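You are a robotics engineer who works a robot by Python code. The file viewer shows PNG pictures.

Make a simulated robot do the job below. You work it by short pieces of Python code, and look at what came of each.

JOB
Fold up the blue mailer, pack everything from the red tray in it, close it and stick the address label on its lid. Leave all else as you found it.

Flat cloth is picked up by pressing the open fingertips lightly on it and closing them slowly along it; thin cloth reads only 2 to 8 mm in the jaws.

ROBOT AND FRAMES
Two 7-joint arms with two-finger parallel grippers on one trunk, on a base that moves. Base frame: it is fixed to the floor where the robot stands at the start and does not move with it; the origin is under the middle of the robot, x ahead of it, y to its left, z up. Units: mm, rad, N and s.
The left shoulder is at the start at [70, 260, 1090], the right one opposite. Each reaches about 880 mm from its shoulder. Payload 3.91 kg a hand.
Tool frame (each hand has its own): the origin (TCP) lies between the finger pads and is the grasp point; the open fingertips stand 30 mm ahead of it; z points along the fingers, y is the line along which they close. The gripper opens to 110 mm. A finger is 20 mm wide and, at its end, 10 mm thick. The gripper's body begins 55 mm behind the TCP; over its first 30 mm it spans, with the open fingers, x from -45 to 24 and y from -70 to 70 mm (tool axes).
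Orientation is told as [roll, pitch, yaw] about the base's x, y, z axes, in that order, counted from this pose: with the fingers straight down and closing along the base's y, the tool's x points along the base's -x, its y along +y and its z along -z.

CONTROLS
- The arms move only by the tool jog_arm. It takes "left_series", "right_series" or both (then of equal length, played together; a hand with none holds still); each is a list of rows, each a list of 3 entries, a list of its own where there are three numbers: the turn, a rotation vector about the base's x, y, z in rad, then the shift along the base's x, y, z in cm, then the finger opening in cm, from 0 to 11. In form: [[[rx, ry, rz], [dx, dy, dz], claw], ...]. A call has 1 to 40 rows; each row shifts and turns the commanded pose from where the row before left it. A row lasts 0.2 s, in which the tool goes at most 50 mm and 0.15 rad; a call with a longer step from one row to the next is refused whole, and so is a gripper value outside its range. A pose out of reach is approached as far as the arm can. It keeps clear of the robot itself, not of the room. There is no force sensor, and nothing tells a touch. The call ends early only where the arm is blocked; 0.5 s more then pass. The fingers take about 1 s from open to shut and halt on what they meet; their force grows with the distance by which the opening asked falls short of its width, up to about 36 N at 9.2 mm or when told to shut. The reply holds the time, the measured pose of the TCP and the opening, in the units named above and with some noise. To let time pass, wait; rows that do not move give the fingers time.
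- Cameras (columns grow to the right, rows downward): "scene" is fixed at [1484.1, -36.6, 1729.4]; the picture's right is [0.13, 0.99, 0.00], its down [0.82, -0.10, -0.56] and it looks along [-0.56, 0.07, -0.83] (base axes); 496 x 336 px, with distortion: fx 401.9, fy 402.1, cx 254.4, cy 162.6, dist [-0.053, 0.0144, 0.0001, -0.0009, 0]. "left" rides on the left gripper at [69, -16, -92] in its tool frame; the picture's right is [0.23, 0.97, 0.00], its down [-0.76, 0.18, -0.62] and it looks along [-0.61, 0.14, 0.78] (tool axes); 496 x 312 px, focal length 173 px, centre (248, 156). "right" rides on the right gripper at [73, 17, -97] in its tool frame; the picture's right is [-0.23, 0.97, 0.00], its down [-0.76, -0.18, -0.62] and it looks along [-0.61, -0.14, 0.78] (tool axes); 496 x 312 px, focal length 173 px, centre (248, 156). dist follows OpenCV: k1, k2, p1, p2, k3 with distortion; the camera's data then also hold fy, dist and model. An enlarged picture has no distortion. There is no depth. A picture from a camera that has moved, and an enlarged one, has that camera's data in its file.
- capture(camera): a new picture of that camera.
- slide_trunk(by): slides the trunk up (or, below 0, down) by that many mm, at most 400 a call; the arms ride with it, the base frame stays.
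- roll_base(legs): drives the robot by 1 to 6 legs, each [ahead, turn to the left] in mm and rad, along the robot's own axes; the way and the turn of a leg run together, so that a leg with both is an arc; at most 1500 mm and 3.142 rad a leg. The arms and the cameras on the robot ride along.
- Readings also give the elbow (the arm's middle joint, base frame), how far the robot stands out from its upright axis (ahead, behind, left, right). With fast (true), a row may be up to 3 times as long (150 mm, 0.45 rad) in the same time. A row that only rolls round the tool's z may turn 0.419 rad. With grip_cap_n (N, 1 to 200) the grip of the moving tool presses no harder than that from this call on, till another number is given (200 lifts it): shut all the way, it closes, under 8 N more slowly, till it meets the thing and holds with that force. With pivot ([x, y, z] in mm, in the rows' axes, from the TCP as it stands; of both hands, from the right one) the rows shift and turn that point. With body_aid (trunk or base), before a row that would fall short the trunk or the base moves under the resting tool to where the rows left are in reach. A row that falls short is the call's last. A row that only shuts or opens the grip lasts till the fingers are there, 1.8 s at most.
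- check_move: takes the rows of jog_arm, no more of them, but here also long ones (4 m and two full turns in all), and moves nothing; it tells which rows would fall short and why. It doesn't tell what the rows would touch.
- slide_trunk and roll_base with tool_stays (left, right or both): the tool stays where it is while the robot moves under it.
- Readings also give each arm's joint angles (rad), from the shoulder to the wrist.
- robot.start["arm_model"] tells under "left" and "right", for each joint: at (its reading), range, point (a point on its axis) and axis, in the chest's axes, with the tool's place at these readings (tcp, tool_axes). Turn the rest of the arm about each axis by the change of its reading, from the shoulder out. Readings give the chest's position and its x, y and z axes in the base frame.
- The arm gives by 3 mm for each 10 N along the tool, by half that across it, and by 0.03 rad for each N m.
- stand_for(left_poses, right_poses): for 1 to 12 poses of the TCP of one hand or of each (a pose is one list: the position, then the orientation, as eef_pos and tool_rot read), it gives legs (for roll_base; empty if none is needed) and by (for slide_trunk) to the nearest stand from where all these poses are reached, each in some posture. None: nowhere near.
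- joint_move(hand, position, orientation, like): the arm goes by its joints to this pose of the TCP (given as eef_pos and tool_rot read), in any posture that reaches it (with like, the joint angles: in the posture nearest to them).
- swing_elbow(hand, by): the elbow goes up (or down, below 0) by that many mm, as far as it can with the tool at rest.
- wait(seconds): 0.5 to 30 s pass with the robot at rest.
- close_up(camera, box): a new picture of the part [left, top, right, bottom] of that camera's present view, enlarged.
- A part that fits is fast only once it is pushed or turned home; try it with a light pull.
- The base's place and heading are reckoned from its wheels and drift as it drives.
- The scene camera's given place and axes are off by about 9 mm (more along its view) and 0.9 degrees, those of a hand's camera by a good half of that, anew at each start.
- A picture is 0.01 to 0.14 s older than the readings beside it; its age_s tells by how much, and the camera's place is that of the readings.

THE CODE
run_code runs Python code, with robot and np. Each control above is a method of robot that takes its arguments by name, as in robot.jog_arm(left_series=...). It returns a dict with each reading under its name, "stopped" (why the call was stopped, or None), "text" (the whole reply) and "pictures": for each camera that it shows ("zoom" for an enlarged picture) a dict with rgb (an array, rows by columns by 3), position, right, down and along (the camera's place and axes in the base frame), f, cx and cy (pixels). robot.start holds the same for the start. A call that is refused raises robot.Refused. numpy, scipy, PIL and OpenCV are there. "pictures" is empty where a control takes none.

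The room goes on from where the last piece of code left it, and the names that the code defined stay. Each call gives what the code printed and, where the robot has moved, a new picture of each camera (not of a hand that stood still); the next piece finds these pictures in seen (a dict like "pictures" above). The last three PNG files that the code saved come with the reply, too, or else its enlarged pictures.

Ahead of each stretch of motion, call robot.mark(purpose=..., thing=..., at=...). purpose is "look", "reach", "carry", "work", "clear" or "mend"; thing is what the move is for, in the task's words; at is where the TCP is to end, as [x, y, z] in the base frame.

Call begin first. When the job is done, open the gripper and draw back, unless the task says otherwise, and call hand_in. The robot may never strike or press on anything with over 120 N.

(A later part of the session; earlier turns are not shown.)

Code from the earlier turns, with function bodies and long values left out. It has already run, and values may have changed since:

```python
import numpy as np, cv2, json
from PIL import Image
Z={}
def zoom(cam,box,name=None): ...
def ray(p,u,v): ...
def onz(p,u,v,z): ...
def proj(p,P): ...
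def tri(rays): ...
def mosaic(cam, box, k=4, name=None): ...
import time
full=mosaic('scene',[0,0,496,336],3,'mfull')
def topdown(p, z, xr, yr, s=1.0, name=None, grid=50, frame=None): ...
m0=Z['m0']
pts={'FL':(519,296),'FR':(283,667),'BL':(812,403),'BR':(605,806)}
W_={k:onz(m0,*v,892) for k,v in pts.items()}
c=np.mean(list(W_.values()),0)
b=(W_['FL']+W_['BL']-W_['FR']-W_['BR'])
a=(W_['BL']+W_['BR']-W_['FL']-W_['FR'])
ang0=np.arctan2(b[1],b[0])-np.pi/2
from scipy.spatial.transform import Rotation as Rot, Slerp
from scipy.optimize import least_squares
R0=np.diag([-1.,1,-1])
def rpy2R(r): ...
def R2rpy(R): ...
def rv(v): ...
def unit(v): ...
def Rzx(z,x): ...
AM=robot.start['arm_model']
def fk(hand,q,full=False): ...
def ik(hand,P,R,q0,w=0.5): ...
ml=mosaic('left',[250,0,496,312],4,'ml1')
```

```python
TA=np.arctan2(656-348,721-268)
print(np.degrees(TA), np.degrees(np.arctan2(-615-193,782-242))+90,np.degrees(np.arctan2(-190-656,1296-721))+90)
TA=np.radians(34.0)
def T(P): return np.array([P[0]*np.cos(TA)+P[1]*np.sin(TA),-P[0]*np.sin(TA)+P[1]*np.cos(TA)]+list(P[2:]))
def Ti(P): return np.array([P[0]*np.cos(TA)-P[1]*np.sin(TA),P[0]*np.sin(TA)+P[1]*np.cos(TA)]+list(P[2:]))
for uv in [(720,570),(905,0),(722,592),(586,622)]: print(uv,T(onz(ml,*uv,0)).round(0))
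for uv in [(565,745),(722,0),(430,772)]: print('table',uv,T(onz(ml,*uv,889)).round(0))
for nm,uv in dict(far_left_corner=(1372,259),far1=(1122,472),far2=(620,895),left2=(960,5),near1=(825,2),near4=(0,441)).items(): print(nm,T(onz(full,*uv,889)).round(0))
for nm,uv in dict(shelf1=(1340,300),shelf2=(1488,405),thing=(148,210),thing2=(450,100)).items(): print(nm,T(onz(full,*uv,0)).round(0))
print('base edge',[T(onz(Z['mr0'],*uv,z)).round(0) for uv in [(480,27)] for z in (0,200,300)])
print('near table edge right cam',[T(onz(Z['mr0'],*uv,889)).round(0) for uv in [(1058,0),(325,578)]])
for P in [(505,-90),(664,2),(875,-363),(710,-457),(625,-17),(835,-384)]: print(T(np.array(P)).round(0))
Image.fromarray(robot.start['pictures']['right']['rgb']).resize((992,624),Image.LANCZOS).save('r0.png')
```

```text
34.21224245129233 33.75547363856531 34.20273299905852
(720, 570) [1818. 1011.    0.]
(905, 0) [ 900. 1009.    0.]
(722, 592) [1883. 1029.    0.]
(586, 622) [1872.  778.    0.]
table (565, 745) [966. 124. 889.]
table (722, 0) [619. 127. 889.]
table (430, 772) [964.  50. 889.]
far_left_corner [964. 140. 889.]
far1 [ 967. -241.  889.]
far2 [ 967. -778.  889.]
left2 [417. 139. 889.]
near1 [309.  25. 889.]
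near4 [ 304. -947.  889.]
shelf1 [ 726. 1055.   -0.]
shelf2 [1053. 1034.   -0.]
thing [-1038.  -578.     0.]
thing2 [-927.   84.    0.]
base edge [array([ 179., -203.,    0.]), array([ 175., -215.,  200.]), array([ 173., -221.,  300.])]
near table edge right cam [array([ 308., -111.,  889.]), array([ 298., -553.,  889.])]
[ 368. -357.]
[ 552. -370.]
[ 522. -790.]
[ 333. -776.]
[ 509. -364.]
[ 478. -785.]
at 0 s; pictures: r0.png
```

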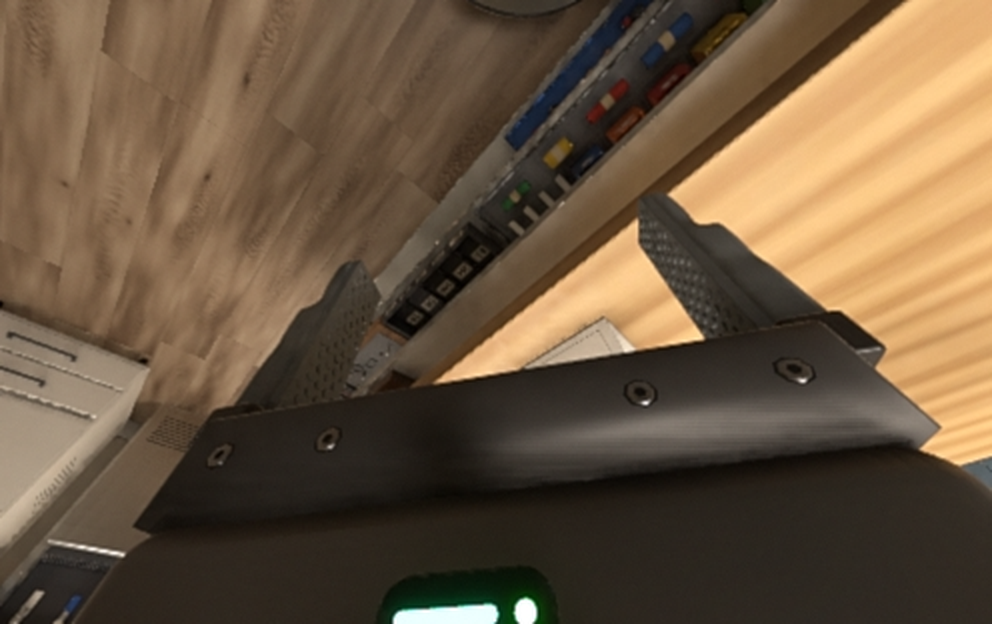

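```python
S=dict(robot.start)
CMD={h:[np.array(S[h+'_eef_pos'],float),rpy2R(S[h+'_tool_rot']),110.0] for h in('left','right')}
def rows_between(A,B,n,ease=False):
    out=[];sl=Slerp([0,1],Rot.from_matrix([A[1],B[1]]))
    for t in np.linspace(0,1,n+1)[1:]:
        out.append([A[0]+(B[0]-A[0])*t,sl(t).as_matrix(),A[2]+(B[2]-A[2])*t])
    return out
def to_rows(start,poses):
    rows=[];p=start
    for q in poses:
        rows.append([[float(x) for x in Rot.from_matrix(q[1]@p[1].T).as_rotvec()],[float(x) for x in (q[0]-p[0])/10],float(np.clip(q[2],0,110))/10]); p=q
    return rows
X_,Y_,Z_=np.eye(3)
def fold_front(D,s,th,psi,r=58,e=172):
    # blank frame = robot frame shifted by D
    Rw=rv(Y_*np.radians(th)); Re=rv(X_*np.radians(psi)*s)
    P=np.array([-r,s*(e-123.5),0]); P=Re@P+np.array([0,s*123.5,0]); P=Rw@P+np.array([D-82,0,890])
    return [P,Rw@Re@Rzx(X_,-s*Y_),0]
def fold_back(D,th,obl=10,r=62,e=188):
    Rw=rv(-Y_*np.radians(th)); P=Rw@np.array([r,e,0])+np.array([D+82,0,890])
    return [P,Rw@rv(-Z_*np.radians(obl))@Rzx(-Y_,X_),0]
for D in (500,550,600):
    seq=[fold_front(D,1,t,0) for t in (0,30,60,90,120,90)]+[fold_front(D,1,90,p) for p in (40,80,120)]
    seqr=[fold_front(D,-1,t,0) for t in (0,30,60,90,120,90)]+[fold_front(D,-1,90,p) for p in (40,80,120)]
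    r=robot.check_move(left_series=to_rows(CMD['left'],seq),right_series=to_rows(CMD['right'],seqr)); print(D,r['text'])
    seq=[fold_back(D,t) for t in (0,30,60,90,120)]
    r=robot.check_move(left_series=to_rows(CMD['left'],seq)); print(D,r['text'])
print(r.keys())
```

```text
500 left hand would fall short: row 1, 2, 3, 4, 5, 6, 7, 8, 9 (row 1: joint 7 at its end (1 is at the shoulder); short by 241.0 mm and 1.71 rad; another posture of the arm reaches the last pose; with body_aid the robot looks for a place from which the rows are in reach)
right hand would fall short: row 1, 2, 3, 4, 9 (row 1: joint 4 at its end (1 is at the shoulder); short by 130.0 mm and 1.78 rad; another posture of the arm reaches the last pose; with body_aid the robot looks for a place from which the rows are in reach)
500 left hand would fall short: row 1, 2, 3, 4, 5 (row 1: joint 3, 5 at its end (1 is at the shoulder); short by 183.0 mm and 2.688 rad; another posture of the arm reaches the last pose; with body_aid the robot looks for a place from which the rows are in reach)
550 left hand would fall short: row 1, 2, 3, 4, 5, 6, 7, 8, 9 (row 1: joint 5, 7 at its end (1 is at the shoulder); short by 209.0 mm and 1.676 rad; another posture of the arm reaches the last pose; with body_aid the robot looks for a place from which the rows are in reach)
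right hand would fall short: row 1, 2, 3, 9 (row 1: joint 4 at its end (1 is at the shoulder); short by 138.0 mm and 1.763 rad; another posture of the arm reaches the last pose; with body_aid the robot looks for a place from which the rows are in reach)
550 left hand would fall short: row 1, 2, 3, 4, 5 (row 1: joint 3, 5 at its end (1 is at the shoulder); short by 205.0 mm and 2.705 rad; another posture of the arm reaches the last pose; with body_aid the robot looks for a place from which the rows are in reach)
600 left hand would fall short: row 1, 2, 3, 4, 5, 6, 7, 8 (row 1: joint 5, 7 at its end (1 is at the shoulder); short by 182.0 mm and 1.641 rad; another posture of the arm reaches the last pose; with body_aid the robot looks for a place from which the rows are in reach)
right hand would fall short: row 1, 2, 3, 9 (row 1: joint 4 at its end (1 is at the shoulder); short by 153.0 mm and 1.728 rad; another posture of the arm reaches the last pose; with body_aid the robot looks for a place from which the rows are in reach)
600 left hand would fall short: row 1, 2, 3, 4, 5 (row 1: joint 3, 5 at its end (1 is at the shoulder); short by 234.0 mm and 2.723 rad; another posture of the arm reaches the last pose; with body_aid the robot looks for a place from which the rows are in reach)
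dict_keys(['stopped', 'text', 'left hand would fall short', 'pictures'])
at 0 s; pictures: scene
```

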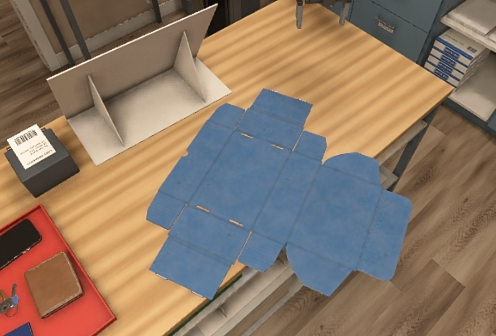

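```python
def _rod(ax,a):
    # batch rotation about fixed axis
    K=np.array([[0,-ax[2],ax[1]],[ax[2],0,-ax[0]],[-ax[1],ax[0],0]])
    return np.eye(3)+np.sin(a)[:,None,None]*K+(1-np.cos(a))[:,None,None]*(K@K)
def fkb(hand,Q):
    m=AM[hand];n=len(Q);R=np.tile(np.eye(3),(n,1,1));t=np.zeros((n,3));pts=[];axs=[]
    for i in range(7):
        p=np.array(m['point'][i]);ax=unit(m['axis'][i]);Ri=_rod(ax,Q[:,i]-m['at'][i])
        pts.append(R@p+t);axs.append(R@ax)
        t=np.einsum('nij,nj->ni',R,p-Ri@p)+t;R=R@Ri
    return R@np.array(m['tcp'])+t,R@np.array(m['tool_axes']).T,np.stack(pts,1),np.stack(axs,1)
def ikb(hand,P,R,Q,it=60,marg=0.03):
    lo,hi=np.array(AM[hand]['range']).T;lo=lo+marg;hi=hi-marg;Q=np.clip(Q.copy(),lo,hi)
    for k in range(it):
        p,r,pts,axs=fkb(hand,Q)
        e=np.c_[P-p,300*Rot.from_matrix(R@r.transpose(0,2,1)).as_rotvec()]
        J=np.concatenate([np.cross(axs,p[:,None]-pts),300*axs],2).transpose(0,2,1)
        for _ in range(2):
            dq=np.einsum('nji,nj->ni',J,np.linalg.solve(J@J.transpose(0,2,1)+(100 if k<it-10 else 10)*np.eye(6),e[...,None])[...,0])
            blk=((Q<=lo+1e-9)&(dq<0))|((Q>=hi-1e-9)&(dq>0)); 
            if not blk.any(): break
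            J=J*(~blk)[:,None,:]
        dq*=np.minimum(1,0.4/np.maximum(np.abs(dq).max(1),1e-9))[:,None]
        Q=np.clip(Q+dq,lo,hi)
    p,r,pts,axs=fkb(hand,Q)
    e=np.linalg.norm(np.c_[P-p,300*Rot.from_matrix(R@r.transpose(0,2,1)).as_rotvec()],axis=1)
    return Q,e,pts
rng=np.random.default_rng(0)
def allik(hand,P,R,n=150):
    lo,hi=np.array(AM[hand]['range']).T
    Q,e,pts=ikb(hand,P,R,rng.uniform(lo,hi,(n,7)))
    return Q[e<1.5],pts[e<1.5]
def track(hand,seq,chest,n=150,Q0=None,show=3):
    # seq in robot frame; returns start postures that follow the whole sequence
    c=np.array([0,0,chest]); lo,hi=np.array(AM[hand]['range']).T
    Q=allik(hand,seq[0][0]-c,seq[0][1],n)[0] if Q0 is None else np.array([Q0])
    if len(Q)==0: print('  first pose unreachable'); return None
    H=[Q];ok=np.ones(len(Q),bool);EL=[fkb(hand,Q)[2][:,3]]
    for i in range(1,len(seq)):
        ang=Rot.from_matrix(seq[i][1]@seq[i-1][1].T).magnitude(); d=np.linalg.norm(seq[i][0]-seq[i-1][0])
        for p in rows_between(seq[i-1],seq[i],int(max(ang/0.2,d/50))+1):
            Qn,e,pts=ikb(hand,p[0]-c,p[1],Q,it=14); ok&=(e<2)&(np.abs(Qn-Q).max(1)<0.7); Q=Qn
        H.append(Q);EL.append(pts[:,3])
        if not ok.any(): print('  fails at pose',i); return None
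    H=np.stack(H,1)[ok];EL=np.stack(EL,1)[ok]+c
    mg=np.minimum(H-lo,hi-H).min((1,2)); o=np.argsort(-mg)
    print('  ok',ok.sum(),'of',len(ok),'best margin %.2f'%mg[o[0]])
    if show:
        for k in range(len(seq)): print('    ',H[o[0],k].round(2),EL[o[0],k].round(0))
    return H[o]
def flip(p): return [p[0],p[1]@np.diag([-1,-1,1.]),p[2]]
for D in (520,600,680):
  for chest in (1000,1150,1300):
    seq=[fold_front(D,1,t,0) for t in (0,30,60,90,115,90)]+[fold_front(D,1,90,p) for p in (55,110)]
    print(D,chest,'front cam in');track('left',seq,chest,show=0)
    print(D,chest,'front cam out');track('left',[flip(p) for p in seq],chest,show=0)
    seq=[fold_back(D,t) for t in (0,30,60,90,115)]
    print(D,chest,'back');track('left',seq,chest,show=0)
```

```text
520 1000 front cam in
  first pose unreachable
520 1000 front cam out
  first pose unreachable
520 1000 back
  ok 53 of 57 best margin 0.57
520 1150 front cam in
  fails at pose 1
520 1150 front cam out
  fails at pose 1
520 1150 back
  ok 20 of 84 best margin 0.28
520 1300 front cam in
  fails at pose 2
520 1300 front cam out
  fails at pose 2
520 1300 back
  first pose unreachable
600 1000 front cam in
  first pose unreachable
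600 1000 front cam out
  first pose unreachable
600 1000 back
  first pose unreachable
600 1150 front cam in
  fails at pose 1
600 1150 front cam out
  fails at pose 1
600 1150 back
  first pose unreachable
600 1300 front cam in
  fails at pose 2
600 1300 front cam out
  fails at pose 2
600 1300 back
  first pose unreachable
680 1000 front cam in
  fails at pose 1
680 1000 front cam out
  fails at pose 1
680 1000 back
  first pose unreachable
680 1150 front cam in
  fails at pose 1
680 1150 front cam out
  fails at pose 1
680 1150 back
  first pose unreachable
680 1300 front cam in
  fails at pose 4
680 1300 front cam out
  fails at pose 4
680 1300 back
  first pose unreachable
at 0 s; pictures: none, as the robot has not moved
```

```python
import io,contextlib
def tq(hand,seq,chest,n=60):
    with contextlib.redirect_stdout(io.StringIO()): H=track(hand,seq,chest,n=n,show=0)
    if H is None: return -1
    lo,hi=np.array(AM[hand]['range']).T
    return np.minimum(H[0]-lo,hi-H[0]).min()
def fold_front(D,s,th,psi,beta=0,r=58,e=176,Lat=0):
    Rw=rv(Y_*np.radians(th)); Re=rv(X_*np.radians(psi)*s)
    P=np.array([-r,s*(e-123.5),0]); P=Re@P+np.array([0,s*123.5,0]); P=Rw@P+np.array([D-82,Lat,890])
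    return [P,Rw@Re@rv(-Z_*s*np.radians(beta))@Rzx(X_,-s*Y_),0]
t0=time.time()
for beta in (20,45,70,90):
  for D in (480,560,640):
    out=[]
    for chest in (950,1050,1150,1250):
        seq=[fold_front(D,1,t,0,beta) for t in (0,30,60,90,115,90)]
        seq2=seq+[fold_front(D,1,90,p,beta) for p in (55,110)]
        out.append('%d: in %.2f/%.2f out %.2f/%.2f'%(chest,tq('left',seq,chest),tq('left',seq2,chest),tq('left',[flip(p) for p in seq],chest),tq('left',[flip(p) for p in seq2],chest)))
    print(beta,D,' | '.join(out))
print(time.time()-t0)
```

```text
20 480 950: in -1.00/-1.00 out -1.00/-1.00 | 1050: in -1.00/-1.00 out -1.00/-1.00 | 1150: in -1.00/-1.00 out -1.00/-1.00 | 1250: in -1.00/-1.00 out -1.00/-1.00
20 560 950: in -1.00/-1.00 out -1.00/-1.00 | 1050: in -1.00/-1.00 out -1.00/-1.00 | 1150: in -1.00/-1.00 out -1.00/-1.00 | 1250: in -1.00/-1.00 out -1.00/-1.00
20 640 950: in -1.00/-1.00 out -1.00/-1.00 | 1050: in -1.00/-1.00 out -1.00/-1.00 | 1150: in -1.00/-1.00 out -1.00/-1.00 | 1250: in -1.00/-1.00 out -1.00/-1.00
45 480 950: in -1.00/-1.00 out -1.00/-1.00 | 1050: in -1.00/-1.00 out -1.00/-1.00 | 1150: in -1.00/-1.00 out -1.00/-1.00 | 1250: in -1.00/-1.00 out 0.09/0.03
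45 560 950: in -1.00/-1.00 out -1.00/-1.00 | 1050: in -1.00/-1.00 out -1.00/-1.00 | 1150: in -1.00/-1.00 out 0.06/-1.00 | 1250: in -1.00/-1.00 out 0.28/-1.00
45 640 950: in -1.00/-1.00 out 0.09/-1.00 | 1050: in -1.00/-1.00 out 0.17/-1.00 | 1150: in -1.00/-1.00 out 0.29/-1.00 | 1250: in -1.00/-1.00 out 0.48/-1.00
70 480 950: in -1.00/-1.00 out -1.00/-1.00 | 1050: in -1.00/-1.00 out -1.00/-1.00 | 1150: in -1.00/-1.00 out 0.11/-1.00 | 1250: in -1.00/-1.00 out 0.34/-1.00
70 560 950: in -1.00/-1.00 out 0.09/-1.00 | 1050: in -1.00/-1.00 out 0.17/-1.00 | 1150: in -1.00/-1.00 out 0.32/-1.00 | 1250: in -1.00/-1.00 out 0.54/-1.00
70 640 950: in -1.00/-1.00 out 0.35/-1.00 | 1050: in -1.00/-1.00 out 0.43/-1.00 | 1150: in -1.00/-1.00 out 0.56/-1.00 | 1250: in -1.00/-1.00 out 0.77/-1.00
90 480 950: in -1.00/-1.00 out 0.06/-1.00 | 1050: in -1.00/-1.00 out 0.15/-1.00 | 1150: in -1.00/-1.00 out 0.34/-1.00 | 1250: in -1.00/-1.00 out 0.59/-1.00
90 560 950: in -1.00/-1.00 out 0.32/-1.00 | 1050: in -1.00/-1.00 out 0.41/-1.00 | 1150: in -1.00/-1.00 out 0.57/-1.00 | 1250: in -1.00/-1.00 out 0.80/-1.00
90 640 950: in 0.03/-1.00 out 0.59/-1.00 | 1050: in -1.00/-1.00 out 0.68/-1.00 | 1150: in -1.00/-1.00 out 0.83/-1.00 | 1250: in -1.00/-1.00 out 0.87/-1.00
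56.481781244277954
at 0 s; pictures: none, as the robot has not moved
```

```python
import traceback
LAST=dict(robot.start)
def meas(h,r=None):
    r=r or LAST; return [np.array(r[h+'_eef_pos'],float),rpy2R(r[h+'_tool_rot']),float(r[h+'_opening'])]
def densify(way,smooth=0):
    D=[way[0]]
    for a,b in zip(way[:-1],way[1:]):
        n=int(max(np.linalg.norm(b[0]-a[0])/2,Rot.from_matrix(b[1]@a[1].T).magnitude()/0.01,abs(b[2]-a[2])/3))+1
        D+=rows_between(a,b,n)
    if smooth:
        P=np.array([d[0] for d in D]); k=int(smooth/2); n=len(P); Q=P.copy()
        for i in range(n):
            w=min(k,i,n-1-i); Q[i]=P[i-w:i+w+1].mean(0)
        D=[[Q[i],D[i][1],D[i][2]] for i in range(n)]
    return D
def cost(D,v,w):
    c=[0]
    for a,b in zip(D[:-1],D[1:]):
        c.append(c[-1]+max(np.linalg.norm(b[0]-a[0])/v,Rot.from_matrix(b[1]@a[1].T).magnitude()/w,abs(b[2]-a[2])/25,1e-6))
    return np.array(c)
def sample(D,c,n):
    sp=np.ones(n)
    if n>=4: sp[0]=sp[-1]=0.5
    s=np.cumsum(sp)/sp.sum()*c[-1]; out=[]
    for x in s:
        i=min(max(np.searchsorted(c,x),1),len(c)-1); t=np.clip((x-c[i-1])/(c[i]-c[i-1]),0,1); a,b=D[i-1],D[i]
        out.append([a[0]+(b[0]-a[0])*t,rv(Rot.from_matrix(b[1]@a[1].T).as_rotvec()*t)@a[1],a[2]+(b[2]-a[2])*t])
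    out[-1]=[D[-1][0].copy(),D[-1][1].copy(),D[-1][2]]
    return out
def plan(left=None,right=None,v=40,w=0.13,smooth=0,start=None):
    st=start or CMD; W={h:x for h,x in(('left',left),('right',right)) if x is not None}
    D={h:densify([st[h]]+[[np.array(p[0],float),p[1],p[2]] for p in x],smooth) for h,x in W.items()}; C={h:cost(D[h],v,w) for h in D}
    m=max(c[-1] for c in C.values()); n=int(np.ceil(m-1e-3)); n=max(1,n+1 if n>=3 else n)
    return {h:sample(D[h],C[h],n) for h in D}
def report(r=None):
    r=r or LAST
    for h in('left','right'):
        m=meas(h,r); print(' ',h,m[0],'err',(m[0]-CMD[h][0]).round(1),'rot err',Rot.from_matrix(m[1]@CMD[h][1].T).as_rotvec().round(3),'open',m[2],'q',np.round(r[h+'_joint angles'],2),'elb',np.round(r[h+'_elbow']))
    print('  t',r['time'],'chest',r['chest position'],'stopped',r['stopped'])
def check(pl,verbose=True):
    n=len(next(iter(pl.values()))); idx=list(range(n)) if n<=40 else list(np.round(np.linspace(0,n-1,40)).astype(int))
    r=robot.check_move(**{h+'_series':to_rows(CMD[h],[pl[h][i] for i in idx]) for h in pl})
    ok='would fall short' not in r['text']
    if verbose or not ok: print('check(%d rows):'%n,r['text'])
    return ok
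def run(pl,chk=True,quiet=False,**kw):
    global LAST
    if chk and not check(pl,False): raise RuntimeError('not reachable')
    n=len(next(iter(pl.values())))
    for i in range(0,n,40):
        r=robot.jog_arm(**{h+'_series':to_rows(CMD[h],pl[h][i:i+40]) for h in pl},**kw); LAST=r
        if r['stopped'] or 'short' in r['text']:
            print(r['text'])
            for h in pl: m=meas(h); CMD[h]=[m[0],m[1],pl[h][min(i+39,n-1)][2]]
            raise RuntimeError('stopped')
        for h in pl: CMD[h]=pl[h][min(i+39,n-1)]
    if not quiet: report()
    return r
def mark(purpose,thing,at): robot.mark(purpose=purpose,thing=thing,at=[float(x) for x in at])
# outline of the flat blank
half=[(-166,0),(-166,123),(-160,175),(-148,201),(-85,201),(-84,210),(-76,298),(76,298),(84,210),(148,201),(236,190),(294,190),(327,115),(405,100),(405,0)]
OUT=np.array(half+[(a,-b) for a,b in half[::-1]],float)
def BF(u,v,hd,z=891):   # blank frame from table-frame pose
    return np.r_[Ti([u,v]),z],rv(Z_*(np.radians(hd)+TA))
def dens2(P): return np.concatenate([np.linspace(a,b,20) for a,b in zip(P,np.roll(P,-1,0))])
SG=dens2(np.array([(505,-90),(664,2),(875,-363),(710,-457)],float))
def clear(u,v,hd):
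    o,R=BF(u,v,hd); Q=dens2(OUT)@R[:2,:2].T+o[:2]; return np.linalg.norm(Q[:,None]-SG[None],axis=2).min()
print(T(c),np.degrees(ang0-TA))
path1=[(788.3,-532.5,23.7),(795,-440,18),(795,-330,5),(785,-200,-12),(760,-70,-38)]
for a,b in zip(path1[:-1],path1[1:]):
    print([round(clear(*(np.array(a)+(np.array(b)-a)*t))) for t in np.linspace(0,1,5)])
def dragpose(u,v,hd,tilt,dz,bb=175):
    o,R=BF(u,v,hd); Rt=R@Rzx([0,-np.sin(np.radians(tilt)),-np.cos(np.radians(tilt))],Y_)
    tip=o+R@np.array([0,bb,dz]); return [tip-Rt@np.array([10 if tilt>0 else 0,0,30]),Rt,110]
```

```text
[ 788.31770341 -532.5019581   892.        ] 23.73006302897034
[23, 26, 29, 36, 46]
[46, 58, 69, 77, 80]
[80, 76, 66, 54, 47]
[47, 63, 26, 42, 66]
at 0 s; pictures: none, as the robot has not moved
```

```python
path1=[(788.3,-532.5,23.7),(795,-440,18),(795,-320,6),(790,-180,-10),(765,-65,-35)]
for a,b in zip(path1[:-1],path1[1:]):
    print([round(clear(*(np.array(a)+(np.array(b)-a)*t))) for t in np.linspace(0,1,7)])
for tilts in ([25,25,20,10,5],[30,30,25,15,5]):
  for bb in (175,195):
    way=[dragpose(*path1[0],tilts[0],30,bb)]+[dragpose(*p,t,0,bb) for p,t in zip(path1,tilts)]
    print(tilts,bb,[w[0].round(0) for w in way])
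    check(plan(left=way))
Rl=rv(-Y_*np.radians(42))@R0
check(plan(right=[[[385,-175,1110],Rl,110]]))
```

```text
[23, 25, 27, 29, 32, 39, 46]
[46, 54, 63, 70, 75, 79, 81]
[81, 80, 77, 71, 66, 60, 60]
[60, 65, 66, 42, 40, 59, 74]
[25, 25, 20, 10, 5] 175 [array([800.,  95., 952.]), array([800.,  95., 922.]), array([764., 190., 922.]), array([725., 314., 923.]), array([686., 448., 922.]), array([673., 542., 922.])]
check(23 rows): left hand would fall short: row 19, 20, 21, 22, 23 (row 19: joint 3 at its end (1 is at the shoulder); short by 3.0 mm and 0.017 rad; another posture of the arm reaches the last pose; with body_aid the robot looks for a place from which the rows are in reach)
[25, 25, 20, 10, 5] 195 [array([783., 105., 952.]), array([783., 105., 922.]), array([749., 202., 922.]), array([712., 329., 923.]), array([678., 466., 922.]), array([674., 562., 922.])]
check(22 rows): left hand would fall short: row 19, 20, 21, 22 (row 19: joint 3 at its end (1 is at the shoulder); short by 29.0 mm and 0.122 rad; another posture of the arm reaches the last pose; with body_aid the robot looks for a place from which the rows are in reach)
[30, 30, 25, 15, 5] 175 [array([798.,  96., 952.]), array([798.,  96., 922.]), array([762., 191., 922.]), array([723., 316., 922.]), array([685., 451., 923.]), array([673., 542., 922.])]
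check(23 rows): left hand would fall short: row 20, 21, 22, 23 (row 20: joint 3 at its end (1 is at the shoulder); short by 23.0 mm and 0.105 rad; another posture of the arm reaches the last pose; with body_aid the robot looks for a place from which the rows are in reach)
[30, 30, 25, 15, 5] 195 [array([781., 107., 952.]), array([781., 107., 922.]), array([746., 204., 922.]), array([710., 331., 922.]), array([677., 469., 923.]), array([674., 562., 922.])]
check(22 rows): left hand would fall short: row 19, 20, 21, 22 (row 19: joint 3 at its end (1 is at the shoulder); short by 23.0 mm and 0.122 rad; another posture of the arm reaches the last pose; with body_aid the robot looks for a place from which the rows are in reach)
check(7 rows): right hand would fall short: row 6, 7 (row 6: joint 1, 4 at its end (1 is at the shoulder); short by 11.0 mm and 0.105 rad; the last pose is in reach with the trunk moved by -50.0 mm; with body_aid the robot looks for a place from which the rows are in reach)
at 0 s; pictures: scene
```

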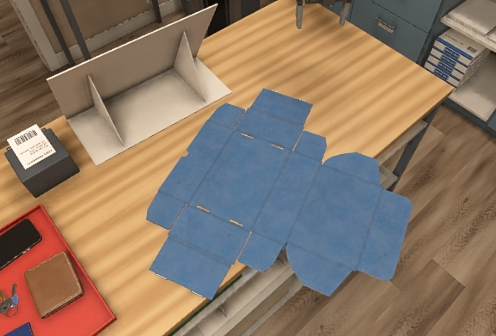

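```python
for end in [(755,-110,-18),(745,-100,-22),(740,-120,-15)]:
    path1=[(788.3,-532.5,23.7),(792,-440,18),(785,-320,7),(770,-200,-5),end]
    print(min(clear(*(np.array(a)+(np.array(b)-a)*t)) for a,b in zip(path1[1:-1],path1[2:]) for t in np.linspace(0,1,9)))
    tilts=[28,28,25,22,20];bb=185
    way=[dragpose(*path1[0],tilts[0],30,bb)]+[dragpose(*p,t,0,bb) for p,t in zip(path1,tilts)]
    print([w[0].round(0) for w in way]); check(plan(left=way))
for P in ([420,-170,1110],[400,-150,1130],[440,-160,1090]):
  for yaw in (0,-12):
    Rl=rv(Z_*np.radians(yaw))@rv(-Y_*np.radians(42))@R0
    print(P,yaw);check(plan(right=[[P,Rl,110]]))
```

```text
39.03433624754377
[array([790., 101., 952.]), array([790., 101., 922.]), array([753., 195., 922.]), array([706., 316., 922.]), array([660., 428., 923.]), array([636., 510., 923.])]
check(21 rows): every row is in reach
23.89850656564217
[array([790., 101., 952.]), array([790., 101., 922.]), array([753., 195., 922.]), array([706., 316., 922.]), array([660., 428., 923.]), array([635., 515., 923.])]
check(21 rows): left hand would fall short: row 21 (row 21: joint 3 at its end (1 is at the shoulder); short by 4.0 mm and 0.017 rad; another posture of the arm reaches the last pose; with body_aid the robot looks for a place from which the rows are in reach)
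38.34189908864026
[array([790., 101., 952.]), array([790., 101., 922.]), array([753., 195., 922.]), array([706., 316., 922.]), array([660., 428., 923.]), array([620., 490., 923.])]
check(20 rows): every row is in reach
[420, -170, 1110] 0
check(7 rows): every row is in reach
[420, -170, 1110] -12
check(7 rows): every row is in reach
[400, -150, 1130] 0
check(7 rows): every row is in reach
[400, -150, 1130] -12
check(7 rows): every row is in reach
[440, -160, 1090] 0
check(7 rows): every row is in reach
[440, -160, 1090] -12
check(7 rows): every row is in reach
at 0 s; pictures: scene
```

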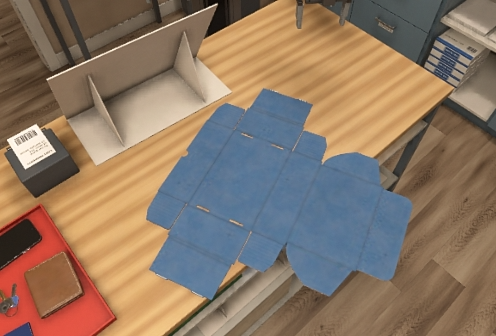

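```python
path1=[(788.3,-532.5,23.7),(792,-440,18),(785,-320,7),(770,-200,-5),(755,-110,-18)]
pL=dragpose(*path1[0],28,30,185)
Rl=rv(Z_*np.radians(-12))@rv(-Y_*np.radians(42))@R0
mark('reach','blue mailer',pL[0])
run(plan(left=[pL],right=[[[420,-170,1110],Rl,110]]))
```

```text
left [791.2 101.7 952.4] err [0.7 0.7 0.2] rot err [0.002 0.002 0.001] open 110.2 q [ 1.85 -0.03 -2.27  0.61 -0.78  0.62  2.  ] elb [ 440.  228. 1176.]
  right [ 420.9 -169.9 1110.6] err [0.9 0.1 0.6] rot err [ 0.002  0.001 -0.001] open 110.2 q [ 2.7   0.29 -1.88  2.47 -1.28  0.18 -2.43] elb [ 236. -341. 1422.]
  t 2.4 chest [0.5, 0.5, 1090.0] stopped None
at 2 s; pictures: scene, right, left
```

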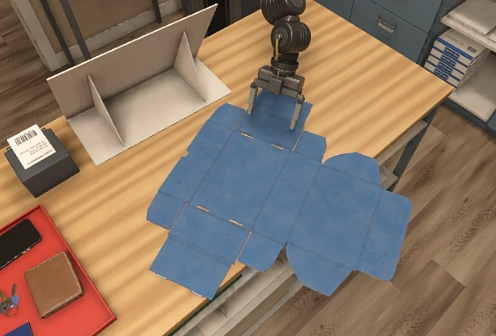

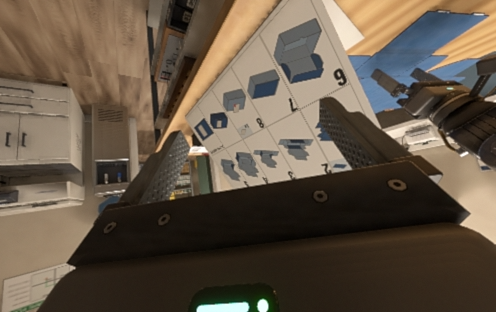

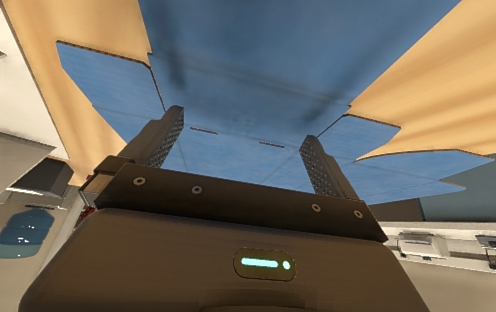

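```python
mr=mosaic('right',[170,0,400,200],6,'mr1')
def planeview(p,o,ex,ey,w,h,s,name):
    U,V=np.meshgrid(np.arange(w*s)/s,np.arange(h*s)/s)
    P=np.array(o)+U[...,None]*unit(ex)+V[...,None]*unit(ey)
    m=proj(p,P).astype(np.float32); img=cv2.remap(p['rgb'],m[...,0],m[...,1],cv2.INTER_CUBIC)
    Image.fromarray(img).save(name+'.png')
TLs=np.array([625,-17,1155.]);TRs=np.array([835,-384,1155.]);BLs=np.array([499,-92,893.])
planeview(mr,TLs-20*unit(TRs-TLs)-20*unit(BLs-TLs),TRs-TLs,BLs-TLs,470,340,3,'sign')
ml=mosaic('left',[0,0,496,230],3,'ml2')
```

```text
at 2 s; pictures: mr1.png, sign.png, ml2.png
```

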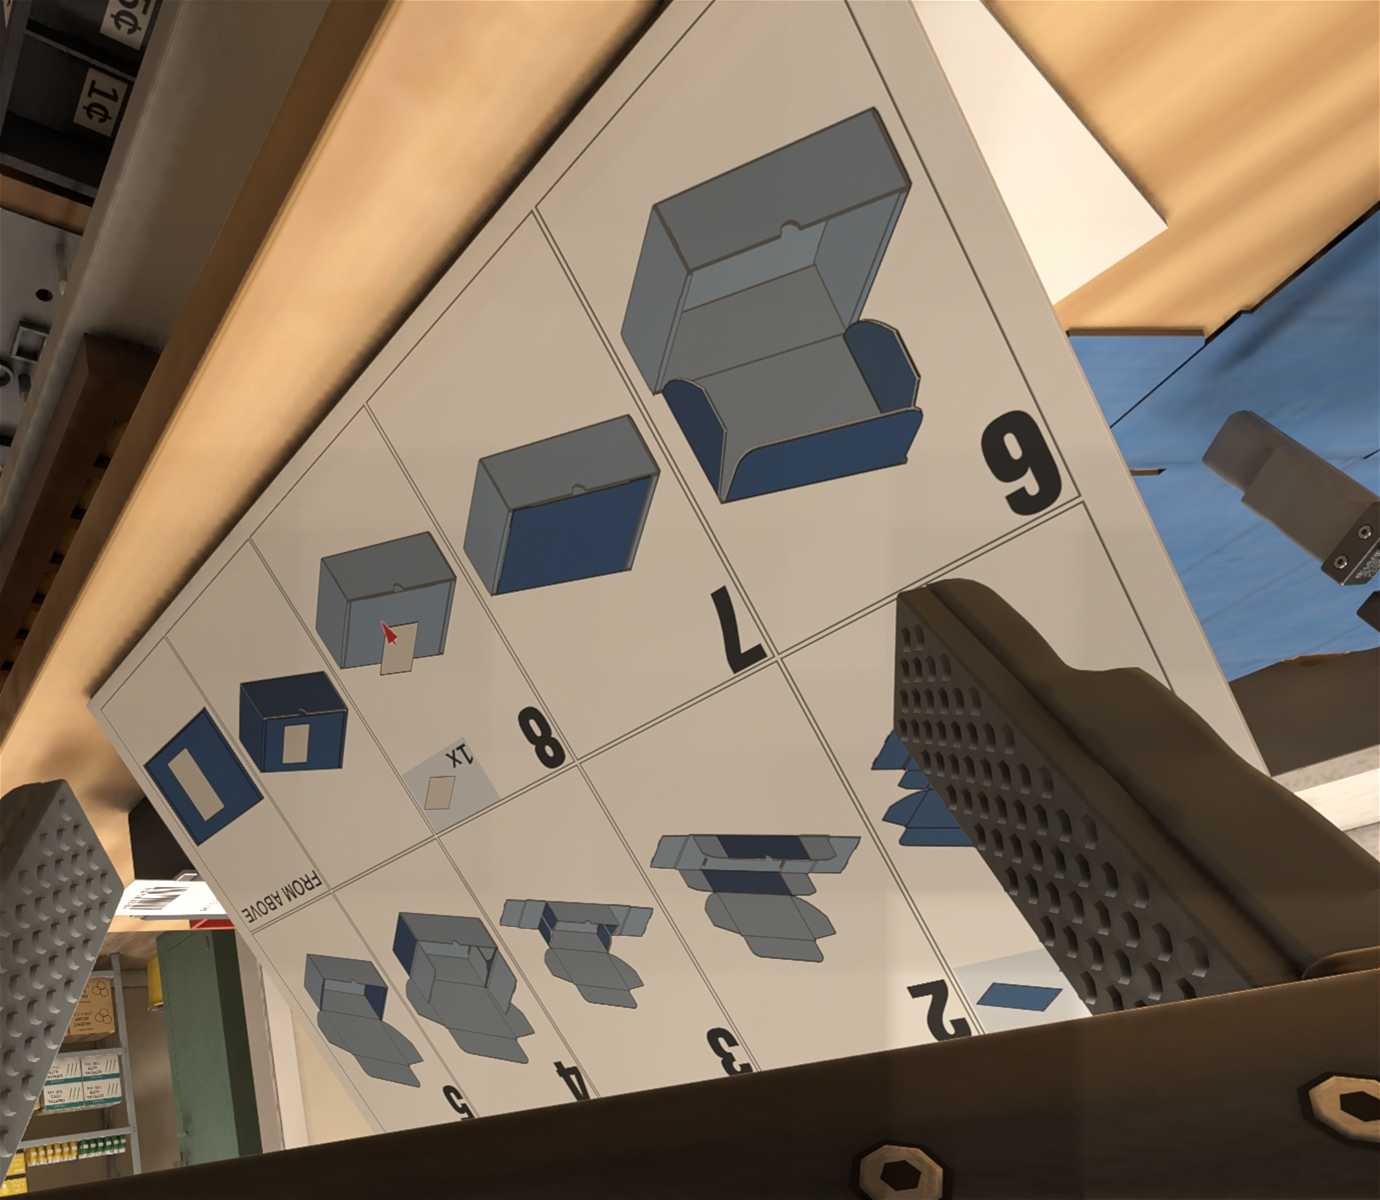

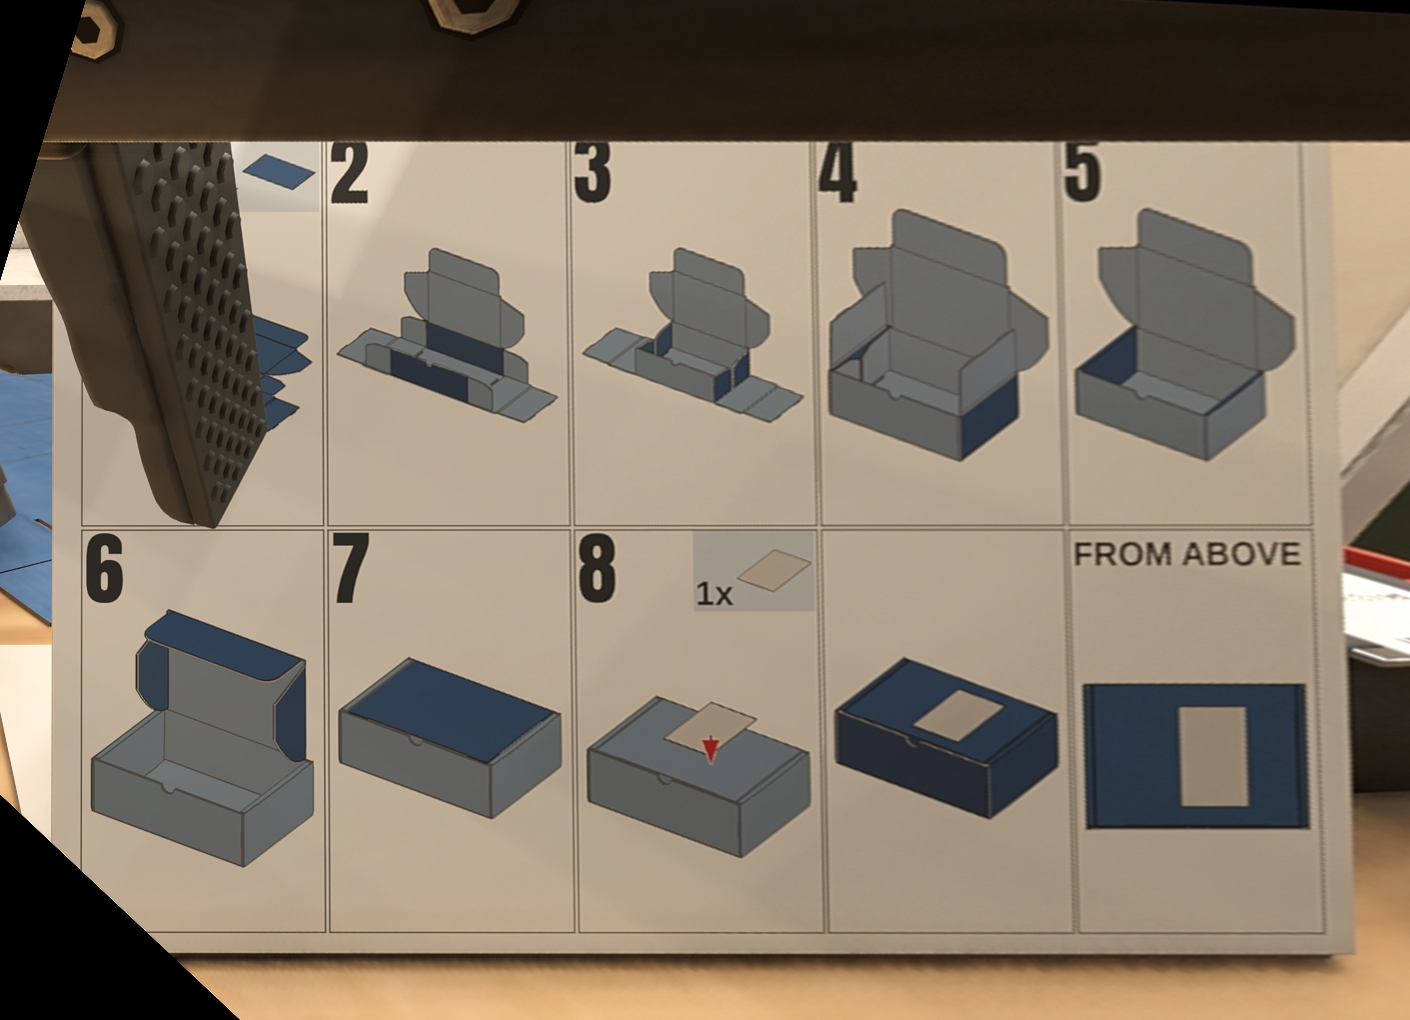

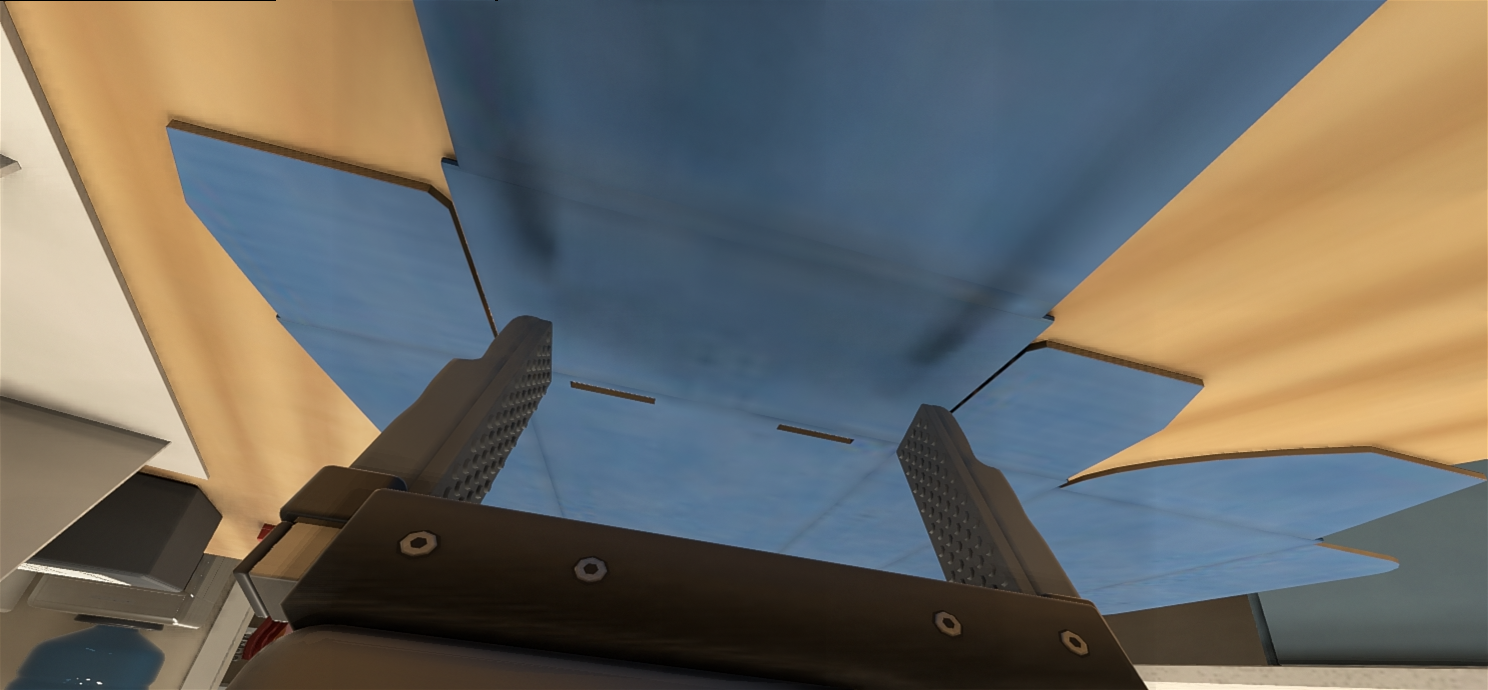

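```python
POSE={}
POSE['ml0']=meas('left',robot.start);POSE['ml2']=meas('left');POSE['mr0']=meas('right',robot.start);POSE['mr1']=meas('right')
ms=mosaic('scene',[235,50,325,140],6,'ms1')
def tool2w(p,pts): return p[0]+np.array(pts,float)@p[1].T
tips=lambda o:[(10,-o/2,30),(-10,-o/2,30),(10,o/2,30),(-10,o/2,30)]
print(proj(Z['ml2'],tool2w(POSE['ml2'],tips(110.2))).round(1))
print(proj(Z['ms1'],tool2w(POSE['ml2'],tips(110.2))).round(1))
print(proj(Z['mg0'],tool2w(POSE['ml0'],tips(110.2))).round(1))
print(proj(Z['mr0'],tool2w(POSE['mr0'],tips(110.2))).round(1))
def crop(p,uv,r=40,k=4,marks=None):
    u,v=uv; M=np.array([[k,0,-(u-r)*k],[0,k,-(v-r)*k]],float)
    im=cv2.warpAffine(p['rgb'],M,(2*r*k,2*r*k),flags=cv2.INTER_CUBIC)
    for d in range(-r,r+1,10):
        x=(d+r)*k; cv2.line(im,(x,0),(x,6),(0,255,0),1);cv2.line(im,(0,x),(6,x),(0,255,0),1)
    cv2.drawMarker(im,(r*k,r*k),(255,0,0),cv2.MARKER_CROSS,9,1); cv2.putText(im,'%d,%d'%(u,v),(10,22),0,0.5,(0,255,0),1)
    return im
def sheet(ims,name,n=4):
    while len(ims)%n: ims.append(np.zeros_like(ims[0]))
    Image.fromarray(np.vstack([np.hstack(ims[i:i+n]) for i in range(0,len(ims),n)])).save(name+'.png')
sheet([crop(Z['ml2'],uv) for uv in [(551,321),(551,378),(921,405),(897,452)]]+[crop(Z['mg0'],uv) for uv in [(255,140),(457,123)]]+[crop(Z['mr0'],uv) for uv in [(243,392),(270,445),(659,296),(658,362)]],'sh')
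```

```text
[[534.7 313.1]
 [536.1 384.8]
 [955.8 402.3]
 [923.5 459.5]]
[[112.1 360. ]
 [ 95.  373.1]
 [341.5 440.3]
 [327.7 455.1]]
[[252.8 103.4]
 [259.8 126.2]
 [449.3  87.8]
 [458.2 110.4]]
[[243.5 400.2]
 [273.7 454.9]
 [642.2 313.9]
 [642.1 381.9]]
at 2 s; pictures: ms1.png, sh.png
```

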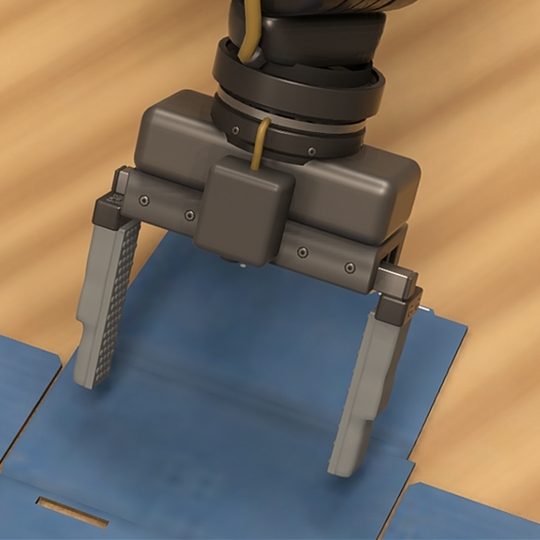

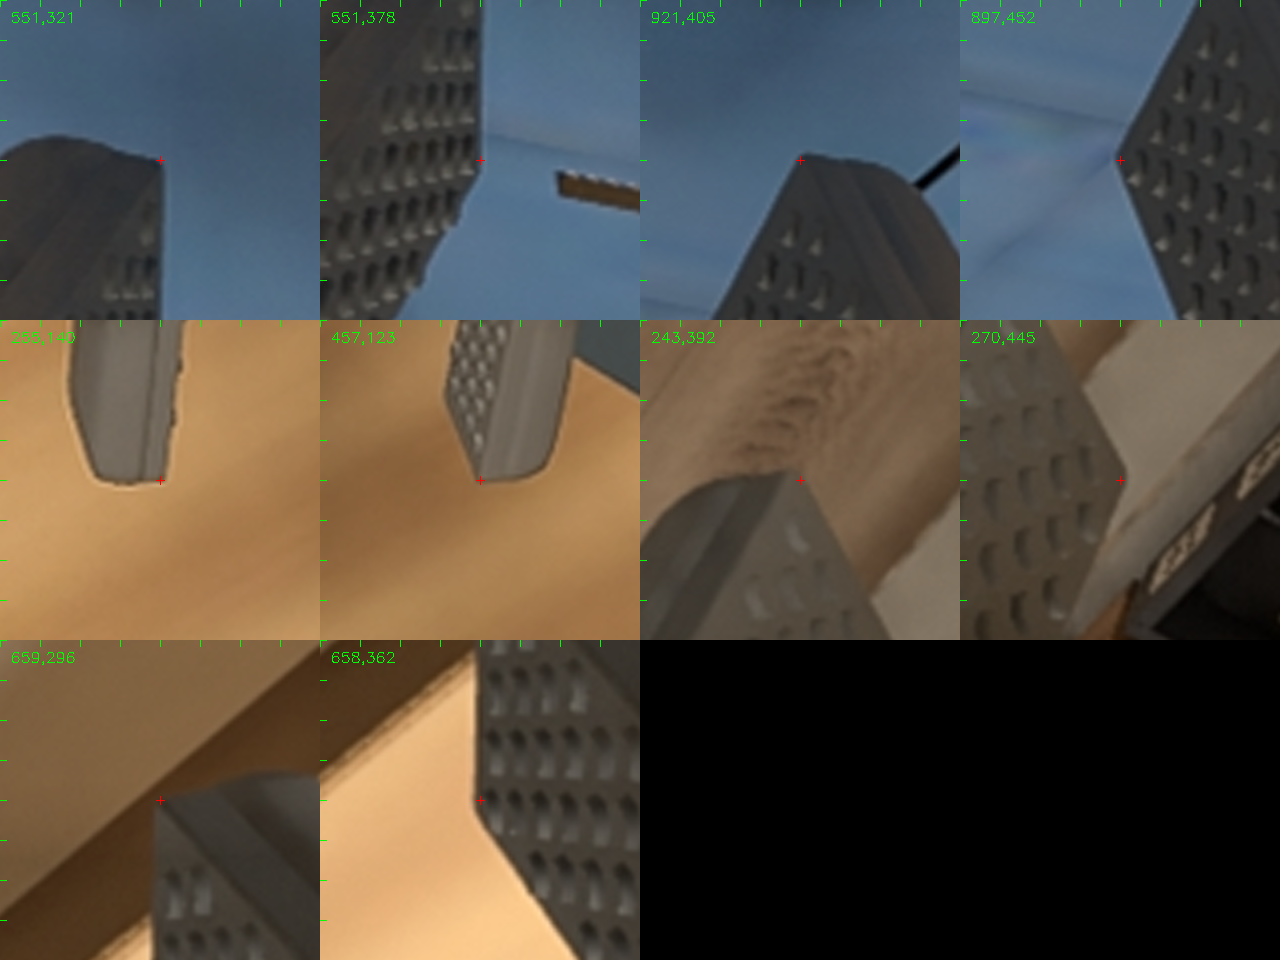

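```python
F={'A':dict(m0=(481,164),ml0=(367,546),ml2=(167,123)),
'B':dict(m0=(439,187),ml0=(306,569),ml2=(186,201)),
'C':dict(m0=(573,196),ml0=(543,648),ml2=(427,189)),
'E':dict(m0=(979,338),ml2=(1204,383)),'F':dict(m0=(985,381),ml2=(1168,426)),
'G':dict(m0=(1135,411),ml2=(1370,450)),'H':dict(m0=(1244,449),ml2=(1483,478)),
'I':dict(m0=(590,189),ml0=(569,642),ml2=(442,161)),'J':dict(m0=(871,286),ml2=(1054,320)),
'K1':dict(m0=(667,90),ml0=(693,503)),'K2':dict(m0=(914,171),ml0=(1046,749)),
'L1':dict(m0=(137,604),ml0=(136,934)),'L2':dict(m0=(91,1000),ml0=(265,1122)),'L3':dict(m0=(79,748),ml0=(152,1013)),
'L4':dict(m0=(386,249),ml0=(253,645),ml2=(276,317)),'L5':dict(m0=(1270,589),ml2=(1316,540))}
ims=[crop(Z[k],uv,20,5) for f in F.values() for k,uv in f.items()]+[crop(Z['ms1'],uv,20,5) for uv in [(90,388),(329,472),(100,375)]]
sheet(ims,'sh',7)
```

```text
at 2 s; pictures: sh.png
```

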